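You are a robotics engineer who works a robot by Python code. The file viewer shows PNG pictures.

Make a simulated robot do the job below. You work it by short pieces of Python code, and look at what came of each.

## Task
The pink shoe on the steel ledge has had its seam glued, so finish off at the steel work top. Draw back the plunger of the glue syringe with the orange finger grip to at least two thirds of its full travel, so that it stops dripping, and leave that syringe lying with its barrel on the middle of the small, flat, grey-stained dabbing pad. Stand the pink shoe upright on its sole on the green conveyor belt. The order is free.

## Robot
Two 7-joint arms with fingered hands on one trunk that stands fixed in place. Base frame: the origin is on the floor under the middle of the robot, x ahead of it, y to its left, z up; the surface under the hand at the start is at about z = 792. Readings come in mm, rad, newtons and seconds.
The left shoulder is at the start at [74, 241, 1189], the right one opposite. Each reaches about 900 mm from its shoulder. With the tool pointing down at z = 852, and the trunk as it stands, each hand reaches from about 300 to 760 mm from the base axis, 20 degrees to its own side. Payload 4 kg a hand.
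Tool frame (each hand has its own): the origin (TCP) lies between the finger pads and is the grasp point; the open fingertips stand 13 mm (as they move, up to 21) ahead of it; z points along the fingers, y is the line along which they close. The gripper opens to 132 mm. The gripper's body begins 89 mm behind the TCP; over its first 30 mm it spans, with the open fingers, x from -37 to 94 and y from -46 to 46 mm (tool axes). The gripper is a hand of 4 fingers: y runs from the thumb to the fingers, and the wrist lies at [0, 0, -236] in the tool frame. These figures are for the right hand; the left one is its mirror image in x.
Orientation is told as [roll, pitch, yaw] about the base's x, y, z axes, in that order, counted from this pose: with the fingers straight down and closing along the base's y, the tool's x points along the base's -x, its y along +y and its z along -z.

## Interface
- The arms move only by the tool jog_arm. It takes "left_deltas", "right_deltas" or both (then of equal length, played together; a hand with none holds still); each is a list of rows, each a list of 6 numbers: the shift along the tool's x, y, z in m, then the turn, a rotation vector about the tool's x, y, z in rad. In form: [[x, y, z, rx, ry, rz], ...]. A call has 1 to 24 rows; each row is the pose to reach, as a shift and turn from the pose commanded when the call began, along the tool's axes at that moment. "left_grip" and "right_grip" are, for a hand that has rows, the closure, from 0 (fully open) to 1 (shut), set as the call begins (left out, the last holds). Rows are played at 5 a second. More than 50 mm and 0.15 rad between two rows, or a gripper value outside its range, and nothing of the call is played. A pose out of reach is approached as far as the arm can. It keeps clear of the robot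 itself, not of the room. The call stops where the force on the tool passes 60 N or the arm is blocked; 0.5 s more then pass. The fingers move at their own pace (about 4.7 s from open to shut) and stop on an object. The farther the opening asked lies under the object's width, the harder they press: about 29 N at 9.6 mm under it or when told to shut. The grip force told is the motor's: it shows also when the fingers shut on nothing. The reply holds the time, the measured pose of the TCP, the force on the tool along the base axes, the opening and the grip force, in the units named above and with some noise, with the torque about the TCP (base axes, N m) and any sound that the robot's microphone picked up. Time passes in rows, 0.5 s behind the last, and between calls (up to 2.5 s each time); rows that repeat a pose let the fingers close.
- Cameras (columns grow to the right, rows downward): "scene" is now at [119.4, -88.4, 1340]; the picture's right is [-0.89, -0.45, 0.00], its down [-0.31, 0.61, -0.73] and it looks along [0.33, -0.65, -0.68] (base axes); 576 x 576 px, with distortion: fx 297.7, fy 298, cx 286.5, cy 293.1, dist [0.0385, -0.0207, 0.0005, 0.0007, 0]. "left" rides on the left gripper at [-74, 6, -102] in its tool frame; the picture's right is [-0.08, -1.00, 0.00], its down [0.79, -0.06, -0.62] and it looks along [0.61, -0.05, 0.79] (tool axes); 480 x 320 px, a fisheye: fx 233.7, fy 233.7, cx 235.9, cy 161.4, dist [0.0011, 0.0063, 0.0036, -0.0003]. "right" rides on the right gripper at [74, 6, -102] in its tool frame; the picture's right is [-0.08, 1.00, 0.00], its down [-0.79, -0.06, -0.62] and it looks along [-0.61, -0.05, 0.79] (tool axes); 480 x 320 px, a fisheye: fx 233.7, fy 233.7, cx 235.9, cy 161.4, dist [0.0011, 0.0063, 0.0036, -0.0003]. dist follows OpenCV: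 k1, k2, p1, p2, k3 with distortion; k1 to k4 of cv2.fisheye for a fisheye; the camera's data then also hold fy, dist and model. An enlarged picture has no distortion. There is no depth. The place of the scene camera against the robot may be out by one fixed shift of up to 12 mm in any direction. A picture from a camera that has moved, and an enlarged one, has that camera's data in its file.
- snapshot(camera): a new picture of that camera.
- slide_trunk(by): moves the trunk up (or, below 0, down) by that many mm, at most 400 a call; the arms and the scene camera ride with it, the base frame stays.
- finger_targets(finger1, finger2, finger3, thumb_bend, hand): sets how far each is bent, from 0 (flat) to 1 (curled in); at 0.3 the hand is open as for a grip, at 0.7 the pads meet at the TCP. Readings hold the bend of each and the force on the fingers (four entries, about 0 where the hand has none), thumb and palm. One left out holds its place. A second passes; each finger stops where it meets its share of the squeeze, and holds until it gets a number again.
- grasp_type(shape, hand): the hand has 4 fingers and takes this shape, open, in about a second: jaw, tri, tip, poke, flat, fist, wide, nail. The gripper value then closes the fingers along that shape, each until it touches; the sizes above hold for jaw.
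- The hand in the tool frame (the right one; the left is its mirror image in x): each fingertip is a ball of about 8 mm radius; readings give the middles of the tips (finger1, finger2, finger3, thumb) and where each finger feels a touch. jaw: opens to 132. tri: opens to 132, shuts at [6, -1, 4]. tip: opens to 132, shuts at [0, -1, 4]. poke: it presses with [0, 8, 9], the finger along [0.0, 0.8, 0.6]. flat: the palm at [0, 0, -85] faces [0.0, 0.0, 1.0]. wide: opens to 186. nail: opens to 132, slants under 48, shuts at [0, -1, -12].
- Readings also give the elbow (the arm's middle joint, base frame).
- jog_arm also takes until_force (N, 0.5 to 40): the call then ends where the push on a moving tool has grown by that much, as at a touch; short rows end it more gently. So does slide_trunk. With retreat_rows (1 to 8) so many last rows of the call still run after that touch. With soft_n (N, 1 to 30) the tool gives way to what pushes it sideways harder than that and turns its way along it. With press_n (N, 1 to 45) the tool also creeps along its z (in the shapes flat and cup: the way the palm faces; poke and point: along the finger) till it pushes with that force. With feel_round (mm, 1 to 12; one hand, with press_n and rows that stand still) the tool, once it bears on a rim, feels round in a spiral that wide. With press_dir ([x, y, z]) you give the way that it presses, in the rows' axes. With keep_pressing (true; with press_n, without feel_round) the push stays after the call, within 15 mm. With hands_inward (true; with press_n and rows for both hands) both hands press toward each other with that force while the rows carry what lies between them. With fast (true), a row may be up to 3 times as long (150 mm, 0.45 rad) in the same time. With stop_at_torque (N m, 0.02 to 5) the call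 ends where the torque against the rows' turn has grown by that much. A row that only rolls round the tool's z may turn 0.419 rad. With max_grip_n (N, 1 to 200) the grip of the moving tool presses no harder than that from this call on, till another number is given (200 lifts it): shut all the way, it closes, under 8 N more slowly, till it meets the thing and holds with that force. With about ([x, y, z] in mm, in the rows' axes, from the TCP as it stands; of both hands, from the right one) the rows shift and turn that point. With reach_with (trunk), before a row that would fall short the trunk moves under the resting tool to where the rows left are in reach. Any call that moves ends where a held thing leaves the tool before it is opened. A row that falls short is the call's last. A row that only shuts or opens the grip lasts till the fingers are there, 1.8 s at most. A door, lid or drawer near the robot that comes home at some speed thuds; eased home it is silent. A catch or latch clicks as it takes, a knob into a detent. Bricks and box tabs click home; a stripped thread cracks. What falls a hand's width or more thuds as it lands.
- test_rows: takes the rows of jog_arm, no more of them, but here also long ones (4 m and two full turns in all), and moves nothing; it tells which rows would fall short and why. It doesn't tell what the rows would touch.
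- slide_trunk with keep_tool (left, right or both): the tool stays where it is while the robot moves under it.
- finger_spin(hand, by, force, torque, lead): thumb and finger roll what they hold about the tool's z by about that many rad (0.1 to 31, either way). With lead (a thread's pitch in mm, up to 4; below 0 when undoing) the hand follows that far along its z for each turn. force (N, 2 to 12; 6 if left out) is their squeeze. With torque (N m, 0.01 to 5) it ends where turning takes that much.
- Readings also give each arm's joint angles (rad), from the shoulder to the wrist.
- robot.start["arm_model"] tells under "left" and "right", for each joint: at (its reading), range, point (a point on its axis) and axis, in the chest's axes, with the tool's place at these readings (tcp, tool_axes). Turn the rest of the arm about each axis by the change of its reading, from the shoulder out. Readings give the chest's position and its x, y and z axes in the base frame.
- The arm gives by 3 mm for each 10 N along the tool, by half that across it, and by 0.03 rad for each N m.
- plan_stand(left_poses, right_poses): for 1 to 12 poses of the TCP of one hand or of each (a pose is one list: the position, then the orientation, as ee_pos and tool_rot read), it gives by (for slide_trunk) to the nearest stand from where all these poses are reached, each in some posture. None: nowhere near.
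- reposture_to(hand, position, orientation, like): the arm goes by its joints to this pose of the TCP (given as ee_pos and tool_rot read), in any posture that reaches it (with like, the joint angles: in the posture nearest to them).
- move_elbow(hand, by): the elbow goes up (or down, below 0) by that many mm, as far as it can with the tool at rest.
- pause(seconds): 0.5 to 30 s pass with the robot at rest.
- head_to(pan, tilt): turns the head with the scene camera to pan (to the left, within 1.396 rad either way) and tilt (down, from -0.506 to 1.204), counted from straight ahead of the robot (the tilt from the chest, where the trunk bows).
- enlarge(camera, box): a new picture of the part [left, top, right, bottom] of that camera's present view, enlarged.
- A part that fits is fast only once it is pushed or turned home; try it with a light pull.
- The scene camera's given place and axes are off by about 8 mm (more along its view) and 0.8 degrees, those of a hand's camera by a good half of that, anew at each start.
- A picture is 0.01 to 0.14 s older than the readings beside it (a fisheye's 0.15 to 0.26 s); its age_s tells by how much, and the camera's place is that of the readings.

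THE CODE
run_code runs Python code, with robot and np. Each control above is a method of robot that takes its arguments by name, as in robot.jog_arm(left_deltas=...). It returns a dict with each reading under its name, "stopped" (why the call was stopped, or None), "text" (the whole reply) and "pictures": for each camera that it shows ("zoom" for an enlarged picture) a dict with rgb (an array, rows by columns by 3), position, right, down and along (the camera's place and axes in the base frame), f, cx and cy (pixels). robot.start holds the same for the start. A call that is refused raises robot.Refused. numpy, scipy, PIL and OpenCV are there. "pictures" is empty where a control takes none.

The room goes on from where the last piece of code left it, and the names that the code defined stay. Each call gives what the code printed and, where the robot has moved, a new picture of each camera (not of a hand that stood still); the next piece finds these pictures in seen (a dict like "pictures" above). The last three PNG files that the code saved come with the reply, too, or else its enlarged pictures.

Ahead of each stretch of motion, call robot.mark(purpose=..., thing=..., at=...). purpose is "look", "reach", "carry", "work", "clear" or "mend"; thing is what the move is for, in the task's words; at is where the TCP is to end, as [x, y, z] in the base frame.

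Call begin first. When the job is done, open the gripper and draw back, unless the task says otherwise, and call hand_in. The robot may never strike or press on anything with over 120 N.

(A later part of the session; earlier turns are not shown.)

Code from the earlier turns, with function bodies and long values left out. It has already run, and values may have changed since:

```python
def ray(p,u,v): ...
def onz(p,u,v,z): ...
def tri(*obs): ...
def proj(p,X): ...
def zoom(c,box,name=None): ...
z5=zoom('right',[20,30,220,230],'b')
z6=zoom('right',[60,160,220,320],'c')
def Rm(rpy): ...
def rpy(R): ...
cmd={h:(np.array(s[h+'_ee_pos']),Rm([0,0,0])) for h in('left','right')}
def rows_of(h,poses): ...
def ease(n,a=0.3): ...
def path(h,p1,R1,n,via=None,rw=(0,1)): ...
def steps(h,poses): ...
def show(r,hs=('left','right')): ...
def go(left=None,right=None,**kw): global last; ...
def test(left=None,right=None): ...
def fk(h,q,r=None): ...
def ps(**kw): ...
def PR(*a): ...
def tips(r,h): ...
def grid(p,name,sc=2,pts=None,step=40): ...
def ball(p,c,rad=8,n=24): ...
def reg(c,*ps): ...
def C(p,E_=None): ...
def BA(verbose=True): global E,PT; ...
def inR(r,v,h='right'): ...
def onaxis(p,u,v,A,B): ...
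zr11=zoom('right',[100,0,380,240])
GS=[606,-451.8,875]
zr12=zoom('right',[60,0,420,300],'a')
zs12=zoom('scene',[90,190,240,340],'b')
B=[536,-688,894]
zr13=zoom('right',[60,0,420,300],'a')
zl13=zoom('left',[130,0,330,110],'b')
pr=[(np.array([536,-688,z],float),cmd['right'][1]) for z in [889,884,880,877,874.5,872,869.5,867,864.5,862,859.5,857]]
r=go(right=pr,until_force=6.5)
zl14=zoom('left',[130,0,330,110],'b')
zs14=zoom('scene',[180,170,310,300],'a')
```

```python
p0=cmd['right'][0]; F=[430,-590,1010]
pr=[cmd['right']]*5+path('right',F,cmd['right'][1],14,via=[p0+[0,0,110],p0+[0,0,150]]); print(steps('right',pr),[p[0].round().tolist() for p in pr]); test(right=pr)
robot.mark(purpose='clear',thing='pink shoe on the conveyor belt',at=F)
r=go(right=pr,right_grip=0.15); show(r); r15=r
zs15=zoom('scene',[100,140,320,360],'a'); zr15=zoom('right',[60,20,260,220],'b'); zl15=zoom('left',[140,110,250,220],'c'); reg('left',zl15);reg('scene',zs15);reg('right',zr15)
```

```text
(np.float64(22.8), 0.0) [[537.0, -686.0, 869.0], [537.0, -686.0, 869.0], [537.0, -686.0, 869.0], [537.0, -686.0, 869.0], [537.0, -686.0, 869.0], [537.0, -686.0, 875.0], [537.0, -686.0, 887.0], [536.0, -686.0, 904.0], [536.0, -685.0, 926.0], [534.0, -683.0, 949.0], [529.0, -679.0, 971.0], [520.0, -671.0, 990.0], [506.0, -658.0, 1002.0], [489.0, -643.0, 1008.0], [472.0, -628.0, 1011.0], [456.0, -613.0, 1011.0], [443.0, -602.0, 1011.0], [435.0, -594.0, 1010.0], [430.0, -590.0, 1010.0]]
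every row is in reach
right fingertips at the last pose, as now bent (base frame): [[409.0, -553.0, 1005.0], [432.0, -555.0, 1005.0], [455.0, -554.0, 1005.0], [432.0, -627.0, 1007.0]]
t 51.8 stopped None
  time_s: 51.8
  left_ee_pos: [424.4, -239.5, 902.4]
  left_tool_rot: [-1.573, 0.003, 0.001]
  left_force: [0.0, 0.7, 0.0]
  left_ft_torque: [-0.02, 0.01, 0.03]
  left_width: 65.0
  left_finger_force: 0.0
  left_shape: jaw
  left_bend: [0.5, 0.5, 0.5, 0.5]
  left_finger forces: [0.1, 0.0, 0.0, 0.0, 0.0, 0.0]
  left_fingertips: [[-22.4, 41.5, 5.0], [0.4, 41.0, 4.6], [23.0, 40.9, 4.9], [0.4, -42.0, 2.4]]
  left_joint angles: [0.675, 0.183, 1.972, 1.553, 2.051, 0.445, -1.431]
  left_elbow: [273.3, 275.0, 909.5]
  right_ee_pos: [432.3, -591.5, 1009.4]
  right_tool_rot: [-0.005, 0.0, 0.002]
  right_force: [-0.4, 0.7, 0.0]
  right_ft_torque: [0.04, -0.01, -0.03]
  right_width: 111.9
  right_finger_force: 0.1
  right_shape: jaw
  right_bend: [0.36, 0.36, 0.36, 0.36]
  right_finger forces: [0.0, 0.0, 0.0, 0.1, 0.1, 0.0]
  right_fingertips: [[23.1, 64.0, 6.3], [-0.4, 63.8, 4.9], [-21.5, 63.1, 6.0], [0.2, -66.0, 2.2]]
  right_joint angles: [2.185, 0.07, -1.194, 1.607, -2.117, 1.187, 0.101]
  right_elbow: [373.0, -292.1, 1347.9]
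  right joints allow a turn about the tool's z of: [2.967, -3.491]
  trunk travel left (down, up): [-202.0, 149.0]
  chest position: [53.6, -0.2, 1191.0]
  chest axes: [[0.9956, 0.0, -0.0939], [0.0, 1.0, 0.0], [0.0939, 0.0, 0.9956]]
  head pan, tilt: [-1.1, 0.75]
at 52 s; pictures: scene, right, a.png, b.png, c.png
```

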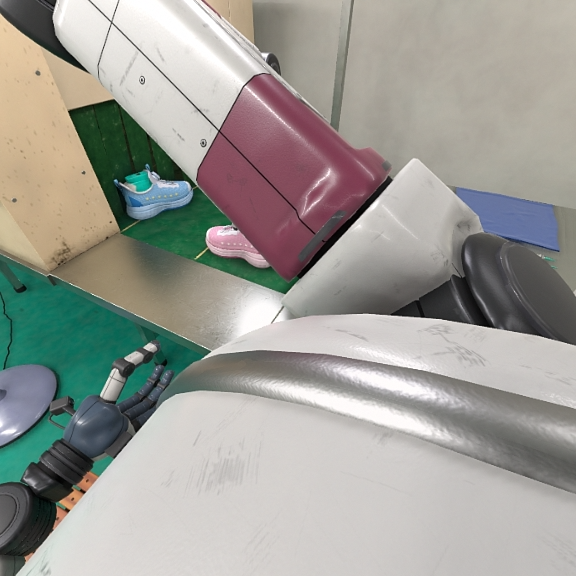

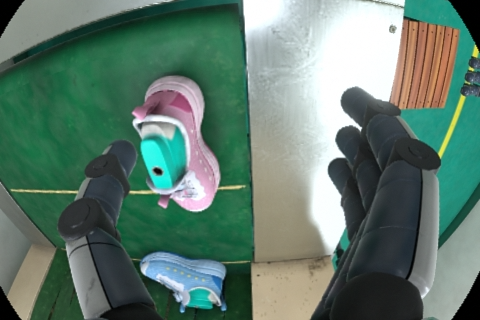

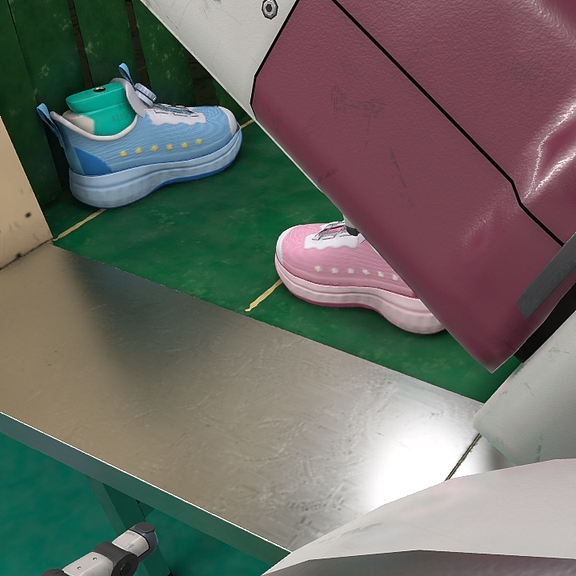

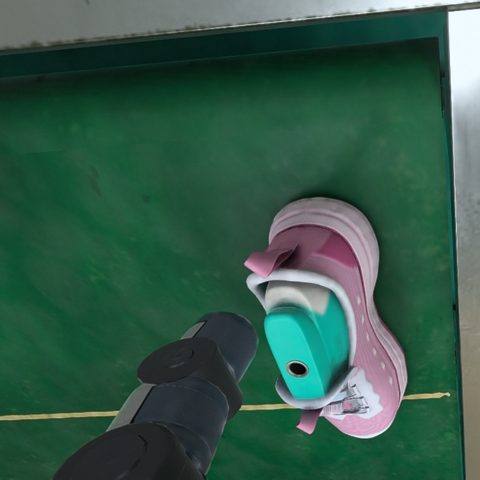

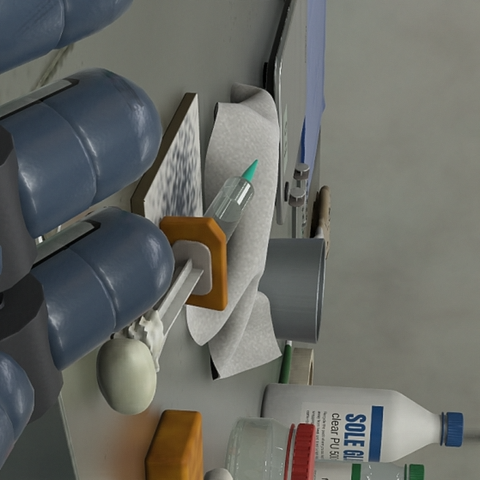

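Request:
hand_in()

```text
Handed in.
```

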